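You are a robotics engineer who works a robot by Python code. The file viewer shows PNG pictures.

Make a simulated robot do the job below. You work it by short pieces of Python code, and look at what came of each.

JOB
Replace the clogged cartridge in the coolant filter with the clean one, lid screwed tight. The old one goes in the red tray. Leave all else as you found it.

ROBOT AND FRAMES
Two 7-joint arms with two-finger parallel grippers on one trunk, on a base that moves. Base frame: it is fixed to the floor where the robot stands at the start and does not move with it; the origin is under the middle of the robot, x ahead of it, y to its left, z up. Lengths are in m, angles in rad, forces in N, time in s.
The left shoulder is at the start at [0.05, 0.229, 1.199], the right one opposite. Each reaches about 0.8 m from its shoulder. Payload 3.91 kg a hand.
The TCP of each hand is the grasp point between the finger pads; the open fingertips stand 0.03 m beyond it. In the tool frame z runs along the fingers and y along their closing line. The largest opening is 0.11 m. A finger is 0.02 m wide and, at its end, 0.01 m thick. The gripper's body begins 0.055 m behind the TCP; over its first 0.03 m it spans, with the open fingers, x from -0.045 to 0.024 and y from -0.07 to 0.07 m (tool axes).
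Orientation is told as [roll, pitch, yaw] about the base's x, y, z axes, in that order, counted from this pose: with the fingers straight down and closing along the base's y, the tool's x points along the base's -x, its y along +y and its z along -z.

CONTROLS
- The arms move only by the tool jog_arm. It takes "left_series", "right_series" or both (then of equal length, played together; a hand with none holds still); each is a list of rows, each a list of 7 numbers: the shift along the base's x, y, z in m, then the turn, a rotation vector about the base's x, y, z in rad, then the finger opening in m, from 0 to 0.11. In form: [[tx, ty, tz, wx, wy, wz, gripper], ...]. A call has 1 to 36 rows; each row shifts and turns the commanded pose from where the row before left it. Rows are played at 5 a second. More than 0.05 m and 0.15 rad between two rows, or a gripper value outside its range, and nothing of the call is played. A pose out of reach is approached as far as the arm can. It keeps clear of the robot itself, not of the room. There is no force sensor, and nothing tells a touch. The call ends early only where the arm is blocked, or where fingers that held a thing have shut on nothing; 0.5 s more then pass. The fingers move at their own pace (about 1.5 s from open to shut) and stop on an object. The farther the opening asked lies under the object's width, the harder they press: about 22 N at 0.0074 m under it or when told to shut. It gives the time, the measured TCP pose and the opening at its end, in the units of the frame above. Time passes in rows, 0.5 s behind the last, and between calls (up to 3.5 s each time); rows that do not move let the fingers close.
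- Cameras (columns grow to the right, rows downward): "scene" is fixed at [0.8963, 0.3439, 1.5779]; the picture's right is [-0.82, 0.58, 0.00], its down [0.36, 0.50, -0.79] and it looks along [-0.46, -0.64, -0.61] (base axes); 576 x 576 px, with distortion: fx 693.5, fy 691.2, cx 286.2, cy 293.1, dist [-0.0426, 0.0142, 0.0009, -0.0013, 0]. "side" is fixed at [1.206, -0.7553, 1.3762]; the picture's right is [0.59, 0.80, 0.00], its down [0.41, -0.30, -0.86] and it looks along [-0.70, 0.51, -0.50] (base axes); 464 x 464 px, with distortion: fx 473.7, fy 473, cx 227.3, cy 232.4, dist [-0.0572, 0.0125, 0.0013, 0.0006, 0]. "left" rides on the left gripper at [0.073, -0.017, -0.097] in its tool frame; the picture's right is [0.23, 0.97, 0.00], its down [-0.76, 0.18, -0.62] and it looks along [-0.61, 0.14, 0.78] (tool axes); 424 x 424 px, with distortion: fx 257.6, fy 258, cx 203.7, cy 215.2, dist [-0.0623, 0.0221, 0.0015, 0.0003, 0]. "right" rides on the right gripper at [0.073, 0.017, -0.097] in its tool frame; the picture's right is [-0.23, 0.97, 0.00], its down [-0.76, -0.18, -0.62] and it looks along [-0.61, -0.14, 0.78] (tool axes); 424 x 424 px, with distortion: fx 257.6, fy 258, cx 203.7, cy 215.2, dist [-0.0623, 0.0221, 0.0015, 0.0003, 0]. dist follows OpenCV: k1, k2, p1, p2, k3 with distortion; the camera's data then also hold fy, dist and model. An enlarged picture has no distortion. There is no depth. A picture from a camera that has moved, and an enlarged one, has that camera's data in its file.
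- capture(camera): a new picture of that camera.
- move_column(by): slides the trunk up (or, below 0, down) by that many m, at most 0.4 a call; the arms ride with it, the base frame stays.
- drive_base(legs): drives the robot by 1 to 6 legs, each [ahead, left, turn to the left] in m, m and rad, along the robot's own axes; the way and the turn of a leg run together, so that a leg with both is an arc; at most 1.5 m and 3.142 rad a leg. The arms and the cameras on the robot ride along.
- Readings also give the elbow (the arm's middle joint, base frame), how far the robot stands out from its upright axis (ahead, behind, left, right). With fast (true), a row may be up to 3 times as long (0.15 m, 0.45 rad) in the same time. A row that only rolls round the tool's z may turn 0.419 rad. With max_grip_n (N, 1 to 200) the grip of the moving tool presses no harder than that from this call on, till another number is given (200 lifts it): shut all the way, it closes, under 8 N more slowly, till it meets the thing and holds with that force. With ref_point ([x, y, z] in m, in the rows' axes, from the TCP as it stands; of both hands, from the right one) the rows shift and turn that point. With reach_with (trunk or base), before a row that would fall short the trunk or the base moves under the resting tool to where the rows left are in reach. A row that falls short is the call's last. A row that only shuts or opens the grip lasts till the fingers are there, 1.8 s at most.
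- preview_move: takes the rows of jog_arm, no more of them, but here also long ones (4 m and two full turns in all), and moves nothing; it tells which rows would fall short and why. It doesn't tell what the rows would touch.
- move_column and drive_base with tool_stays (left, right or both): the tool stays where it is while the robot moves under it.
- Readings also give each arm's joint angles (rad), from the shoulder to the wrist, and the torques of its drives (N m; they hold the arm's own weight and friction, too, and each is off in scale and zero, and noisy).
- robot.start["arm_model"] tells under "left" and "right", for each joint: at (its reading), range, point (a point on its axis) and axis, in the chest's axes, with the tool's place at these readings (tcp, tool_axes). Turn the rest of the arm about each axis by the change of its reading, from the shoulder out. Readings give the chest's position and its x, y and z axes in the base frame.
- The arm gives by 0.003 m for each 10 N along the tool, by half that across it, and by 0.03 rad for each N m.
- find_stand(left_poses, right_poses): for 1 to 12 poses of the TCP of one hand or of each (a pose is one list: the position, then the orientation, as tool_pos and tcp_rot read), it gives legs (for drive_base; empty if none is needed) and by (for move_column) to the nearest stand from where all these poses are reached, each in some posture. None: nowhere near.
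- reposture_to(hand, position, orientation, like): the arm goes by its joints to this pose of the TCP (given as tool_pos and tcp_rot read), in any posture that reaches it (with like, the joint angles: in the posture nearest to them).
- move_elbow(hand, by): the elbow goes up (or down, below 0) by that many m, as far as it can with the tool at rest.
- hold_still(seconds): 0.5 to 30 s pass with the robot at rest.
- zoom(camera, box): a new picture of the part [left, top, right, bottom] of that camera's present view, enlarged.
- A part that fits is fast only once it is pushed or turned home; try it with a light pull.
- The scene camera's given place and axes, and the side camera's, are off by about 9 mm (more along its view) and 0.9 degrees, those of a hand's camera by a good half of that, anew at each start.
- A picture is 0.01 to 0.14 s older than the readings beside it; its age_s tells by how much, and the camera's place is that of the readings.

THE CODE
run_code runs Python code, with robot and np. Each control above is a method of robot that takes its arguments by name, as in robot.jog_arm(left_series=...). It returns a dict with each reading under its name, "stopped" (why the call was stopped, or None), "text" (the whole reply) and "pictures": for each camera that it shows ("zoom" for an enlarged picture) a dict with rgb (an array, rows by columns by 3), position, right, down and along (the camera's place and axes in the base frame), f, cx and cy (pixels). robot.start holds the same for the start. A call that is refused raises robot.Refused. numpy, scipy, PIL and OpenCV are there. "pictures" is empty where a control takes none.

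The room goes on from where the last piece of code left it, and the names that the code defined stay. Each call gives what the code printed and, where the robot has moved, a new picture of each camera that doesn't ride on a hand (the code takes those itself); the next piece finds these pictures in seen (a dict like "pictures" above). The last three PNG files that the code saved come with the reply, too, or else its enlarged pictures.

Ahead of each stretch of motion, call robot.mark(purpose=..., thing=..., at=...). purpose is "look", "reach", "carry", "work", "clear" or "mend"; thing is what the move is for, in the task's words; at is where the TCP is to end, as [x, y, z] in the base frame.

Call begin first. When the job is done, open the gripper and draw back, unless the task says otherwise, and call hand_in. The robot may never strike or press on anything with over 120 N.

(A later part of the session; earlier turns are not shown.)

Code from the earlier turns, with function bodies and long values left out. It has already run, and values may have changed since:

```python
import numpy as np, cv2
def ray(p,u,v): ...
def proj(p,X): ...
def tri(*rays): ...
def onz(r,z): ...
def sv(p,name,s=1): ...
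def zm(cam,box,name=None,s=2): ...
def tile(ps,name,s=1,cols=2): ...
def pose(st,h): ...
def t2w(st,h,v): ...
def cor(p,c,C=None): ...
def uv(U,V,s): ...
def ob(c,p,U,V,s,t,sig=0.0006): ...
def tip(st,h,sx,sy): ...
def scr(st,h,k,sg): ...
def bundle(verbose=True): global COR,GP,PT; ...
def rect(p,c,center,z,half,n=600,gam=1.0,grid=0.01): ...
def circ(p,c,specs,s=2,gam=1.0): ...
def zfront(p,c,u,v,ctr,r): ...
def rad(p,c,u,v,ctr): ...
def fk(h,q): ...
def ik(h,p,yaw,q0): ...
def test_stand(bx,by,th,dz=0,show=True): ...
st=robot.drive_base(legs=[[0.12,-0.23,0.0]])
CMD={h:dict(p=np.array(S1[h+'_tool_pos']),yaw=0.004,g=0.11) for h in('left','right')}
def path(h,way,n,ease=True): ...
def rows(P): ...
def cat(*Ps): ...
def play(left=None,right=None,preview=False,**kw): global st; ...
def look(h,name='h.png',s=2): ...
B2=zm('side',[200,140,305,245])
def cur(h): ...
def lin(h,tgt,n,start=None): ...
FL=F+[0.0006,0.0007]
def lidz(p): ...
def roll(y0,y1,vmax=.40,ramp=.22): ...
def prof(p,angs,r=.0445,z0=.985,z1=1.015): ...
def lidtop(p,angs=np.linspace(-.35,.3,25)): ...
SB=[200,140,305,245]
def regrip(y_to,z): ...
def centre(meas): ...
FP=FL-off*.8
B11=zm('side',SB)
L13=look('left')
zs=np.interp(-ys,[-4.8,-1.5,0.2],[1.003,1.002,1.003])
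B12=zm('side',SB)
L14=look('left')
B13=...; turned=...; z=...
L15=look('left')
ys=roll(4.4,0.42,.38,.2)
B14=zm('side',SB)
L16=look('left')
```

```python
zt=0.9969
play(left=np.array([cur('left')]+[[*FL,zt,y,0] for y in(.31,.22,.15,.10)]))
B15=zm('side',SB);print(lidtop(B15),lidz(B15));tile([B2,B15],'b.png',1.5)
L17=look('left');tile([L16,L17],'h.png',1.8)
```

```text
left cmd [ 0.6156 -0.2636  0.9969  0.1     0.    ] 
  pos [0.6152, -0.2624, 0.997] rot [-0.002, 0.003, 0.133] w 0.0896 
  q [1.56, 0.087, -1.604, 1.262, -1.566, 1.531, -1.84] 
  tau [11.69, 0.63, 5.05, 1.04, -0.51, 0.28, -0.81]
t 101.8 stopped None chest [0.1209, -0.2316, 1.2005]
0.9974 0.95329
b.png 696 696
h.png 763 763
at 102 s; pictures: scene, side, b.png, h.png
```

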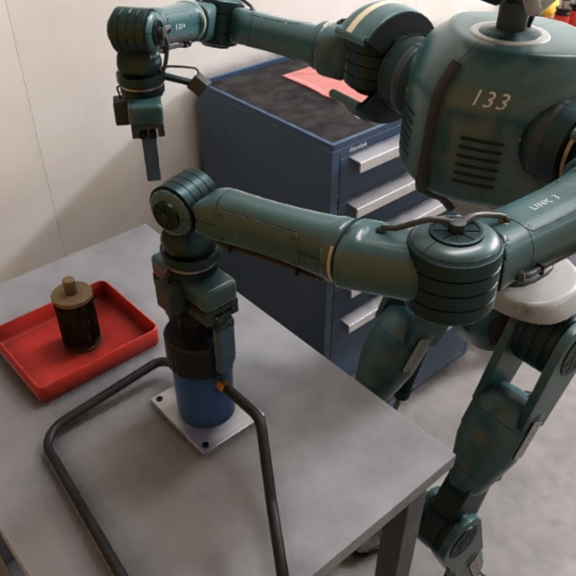

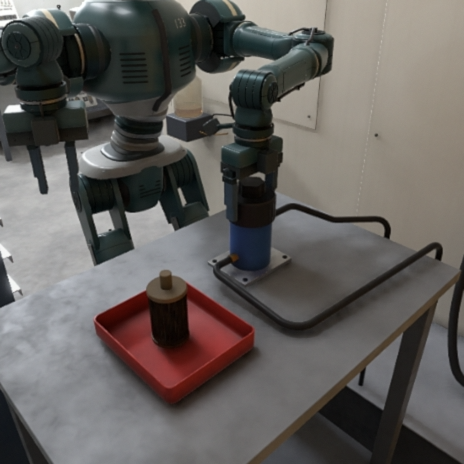

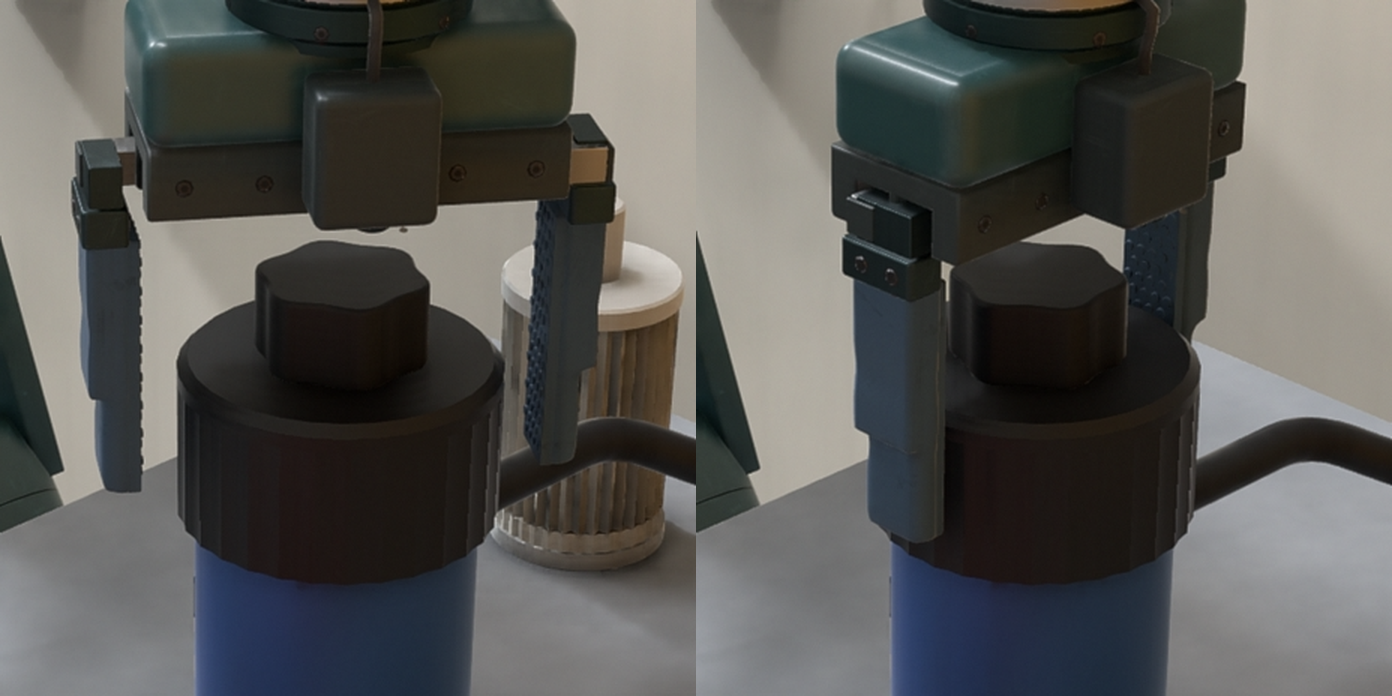

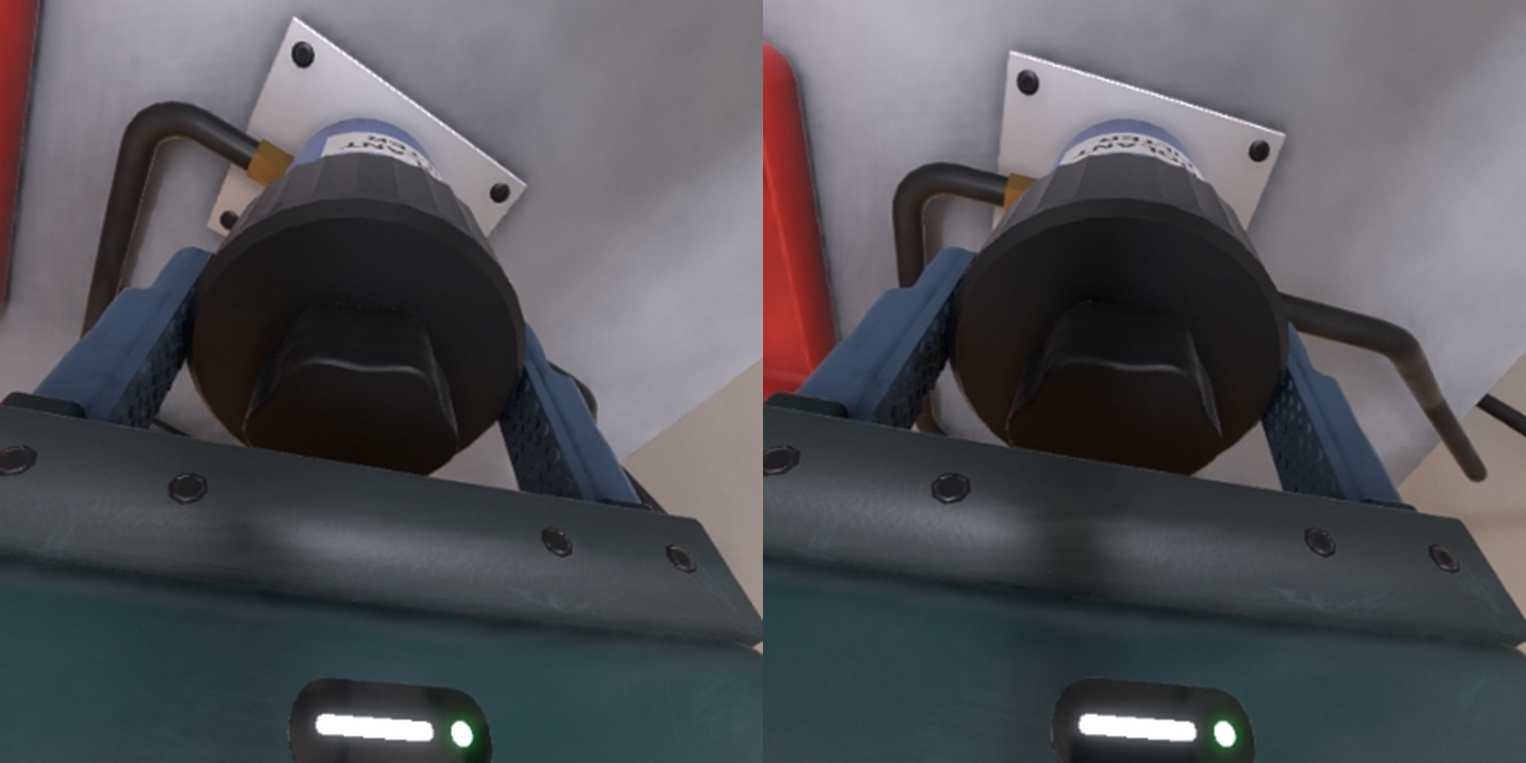

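```python
play(left=np.array([cur('left')]+[[*FL,zt,y,0] for y in(.08,.06)]))
B16=zm('side',SB);print(lidtop(B16),lidz(B16));tile([B15,B16],'b.png',1.5)
L18=look('left');tile([L17,L18],'h.png',1.8)
```

```text
left cmd [ 0.6156 -0.2636  0.9969  0.06    0.    ] 
  pos [0.6163, -0.2631, 0.9961] rot [-0.002, 0.004, 0.1] w 0.0895 
  q [1.56, 0.082, -1.604, 1.253, -1.566, 1.536, -1.874] 
  tau [11.24, -1.21, 5.21, 2.66, 0.05, 0.09, -1.01]
t 103.0 stopped None chest [0.1214, -0.2315, 1.2005]
0.9974 0.95331
b.png 696 696
h.png 763 763
at 103 s; pictures: scene, side, b.png, h.png
```

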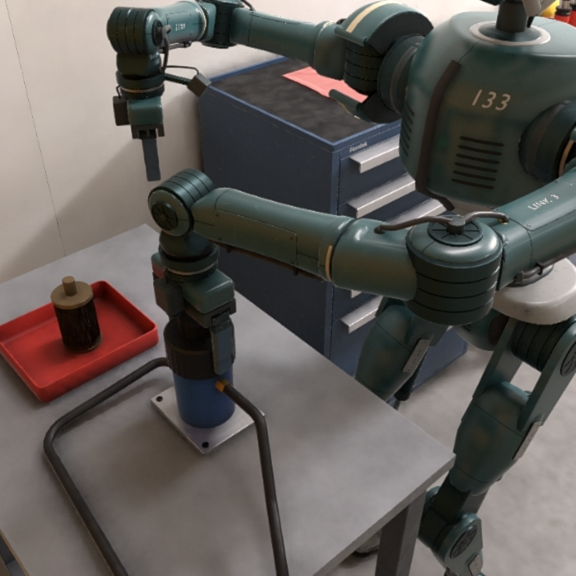

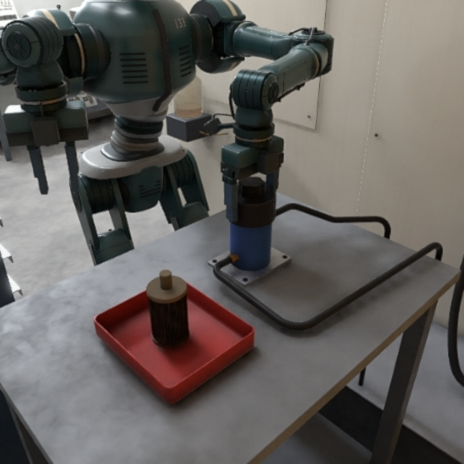

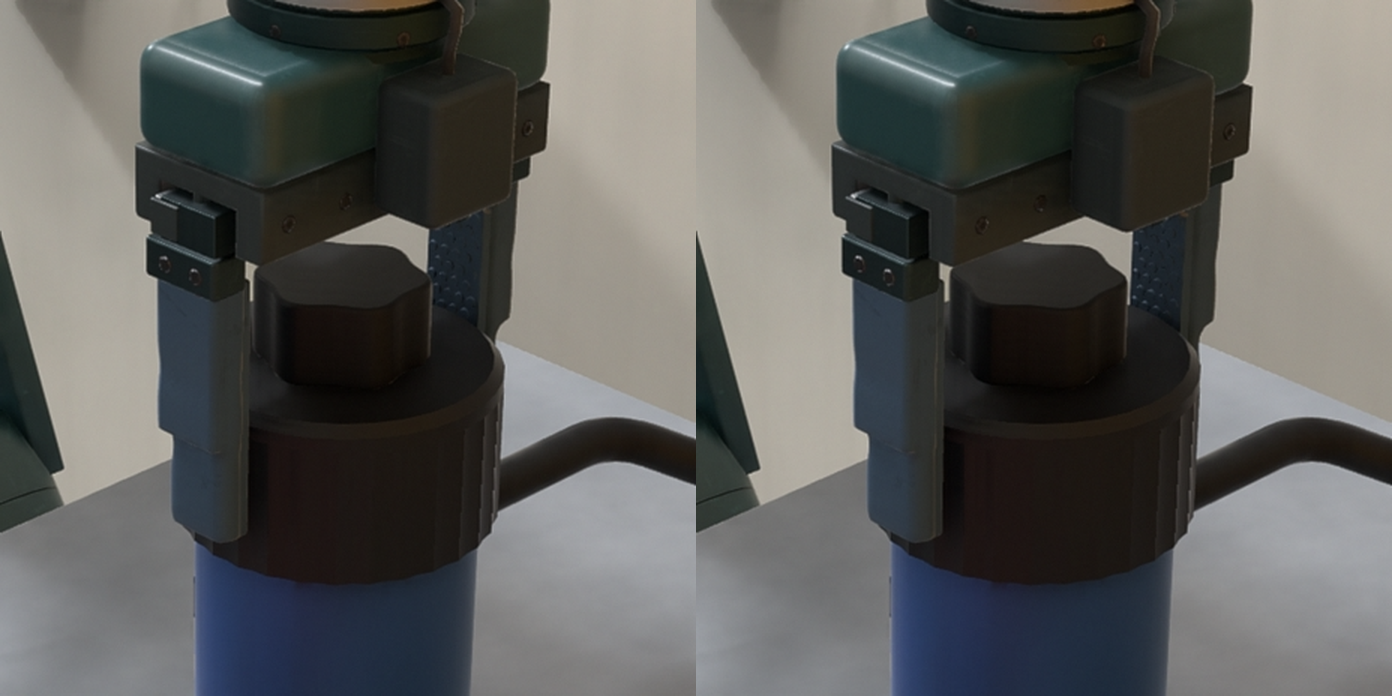

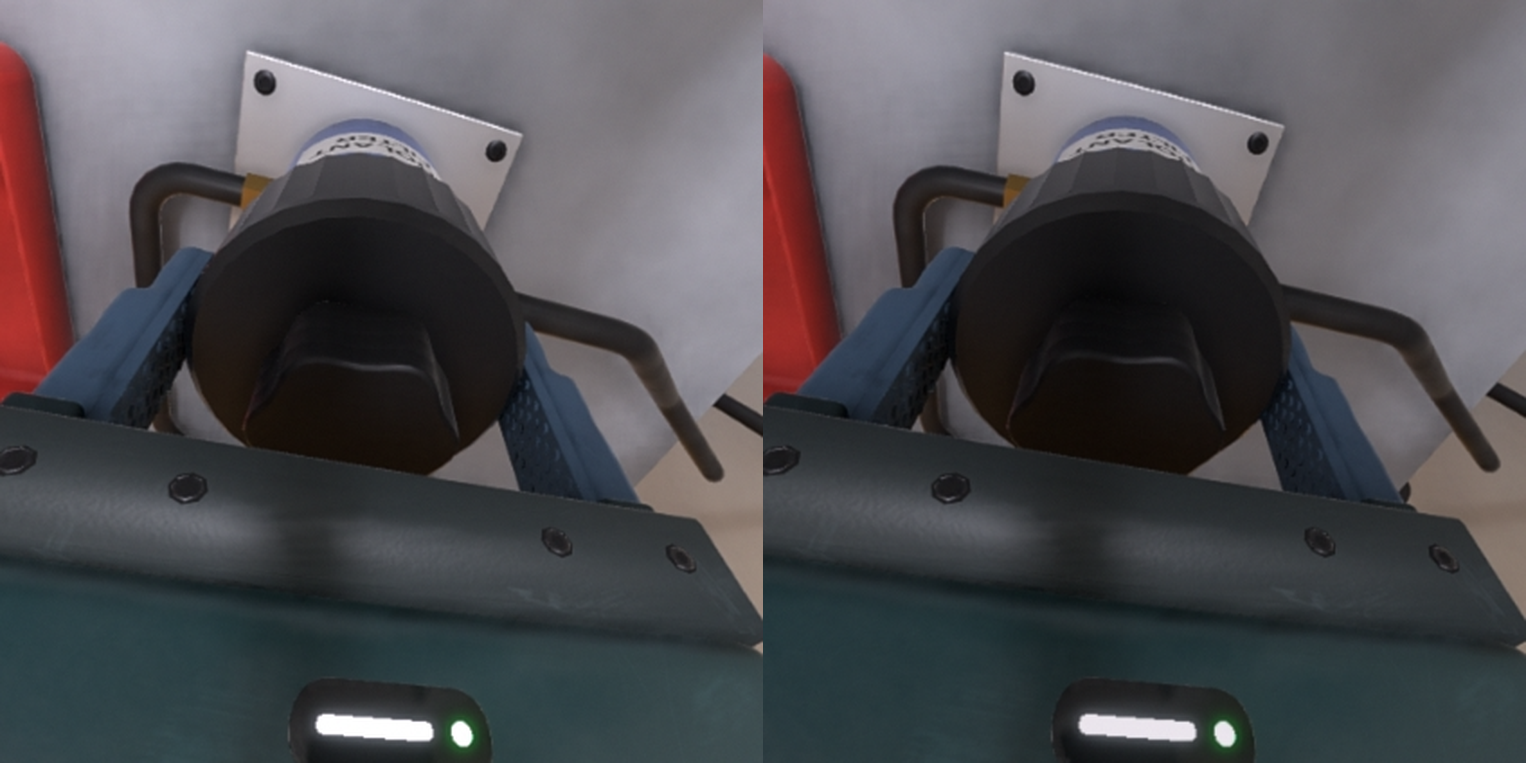

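```python
END=[0.52,-0.10,1.12]
robot.mark(purpose='clear',thing='lid of the coolant filter',at=END)
play(left=np.array([cur('left')]+[[*FL,zt,.06,.11]]*2));assert st['left_width']>.105
play(left=path('left',[(*FL,1.062,.06,.11),(0.595,-0.23,1.10,.06,.11),(*END,.06,.11)],12))
B17=zm('side',SB);print(lidtop(B17),lidz(B17),'start',lidtop(B2),lidz(B2))
K3=zm('scene',[0,230,280,510]);K4=zm('side',[80,160,330,410]);tile([K3,K4],'b.png',1.4);tile([B16,B17],'c.png',1.5)
```

```text
left cmd [ 0.6156 -0.2636  0.9969  0.06    0.11  ] 
  pos [0.6143, -0.2634, 0.9961] rot [0.0, 0.003, 0.055] w 0.1098 
  q [1.56, 0.084, -1.606, 1.26, -1.566, 1.536, -1.916] 
  tau [11.19, -0.5, 5.35, 0.38, 0.05, -0.02, 0.0]
t 104.0 stopped None chest [0.1213, -0.2314, 1.2005]
left cmd [ 0.52 -0.1   1.12  0.06  0.11] 
  pos [0.5183, -0.0991, 1.1197] rot [0.0, 0.003, 0.055] w 0.1098 
  q [1.737, 0.672, -1.408, 1.936, -1.347, 1.77, -1.792] 
  tau [9.06, -0.64, 4.98, -1.61, 0.04, 0.08, 0.01]
t 107.0 stopped None chest [0.1213, -0.2315, 1.2005]
0.9974 0.95336 start 0.9974 0.95329
b.png 806 806
c.png 696 696
at 107 s; pictures: scene, side, b.png, c.png
```

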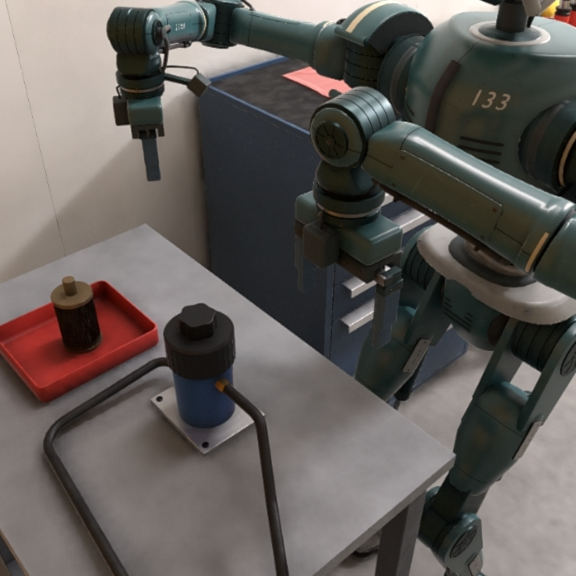

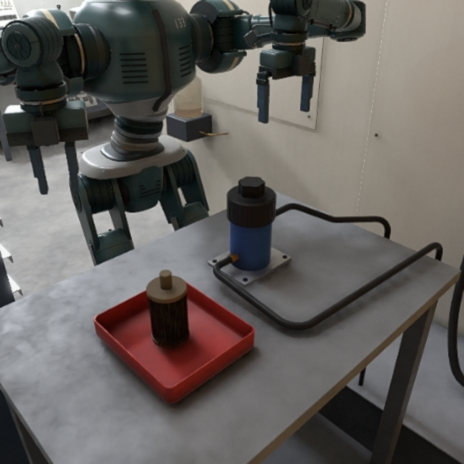

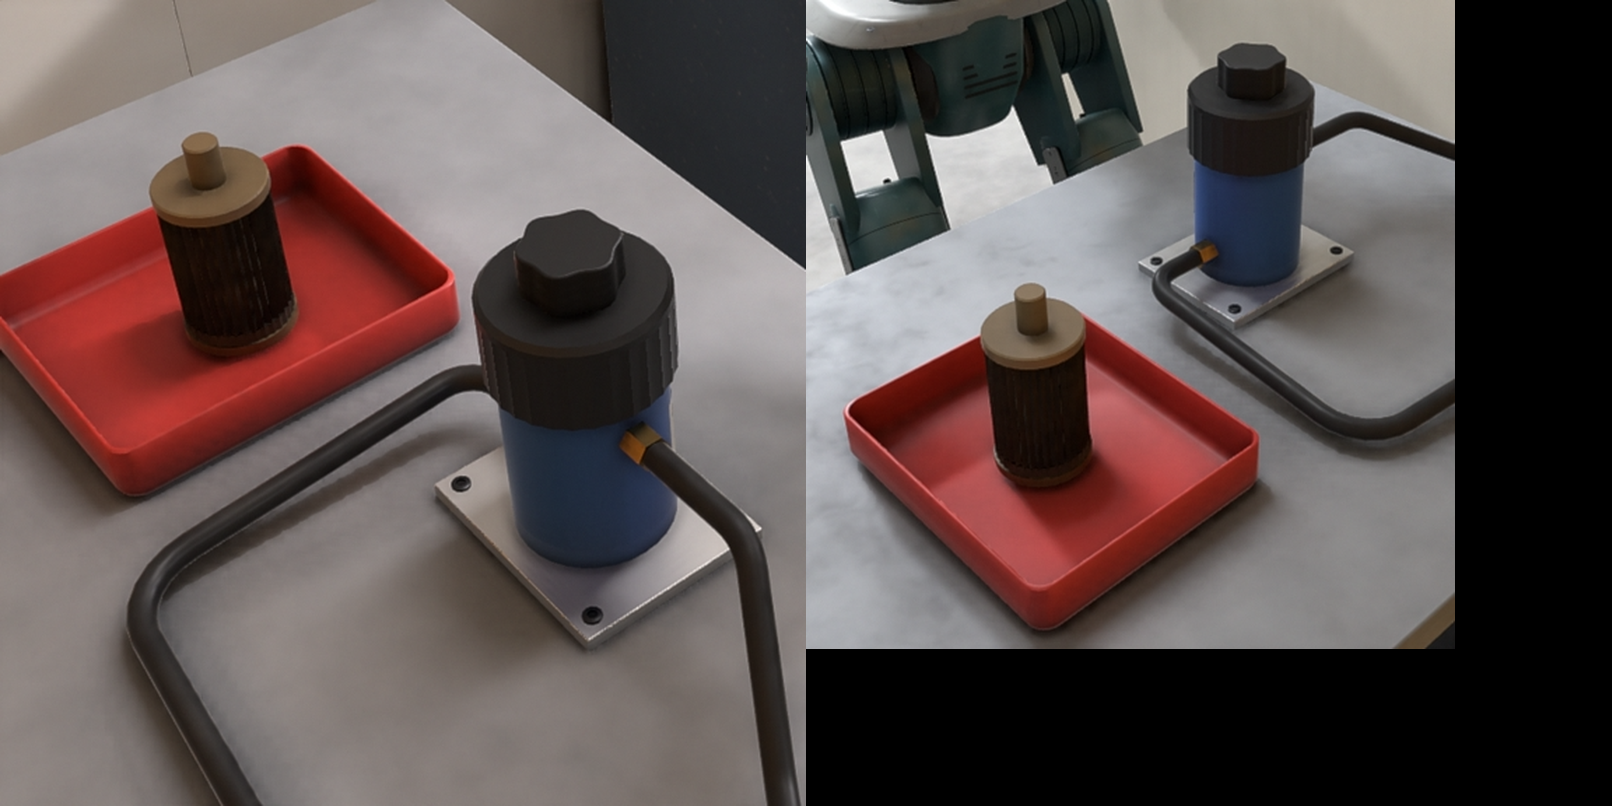

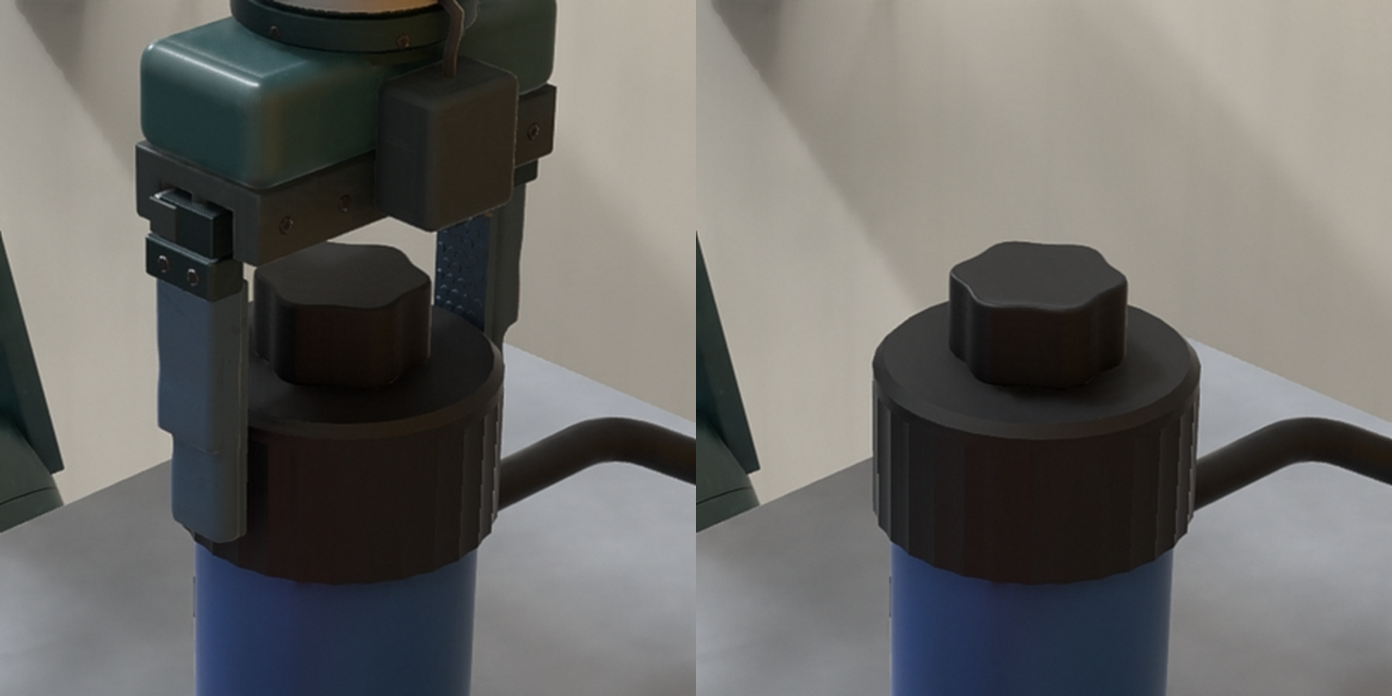

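Request:
hand_in()

```text
Handed in.
```

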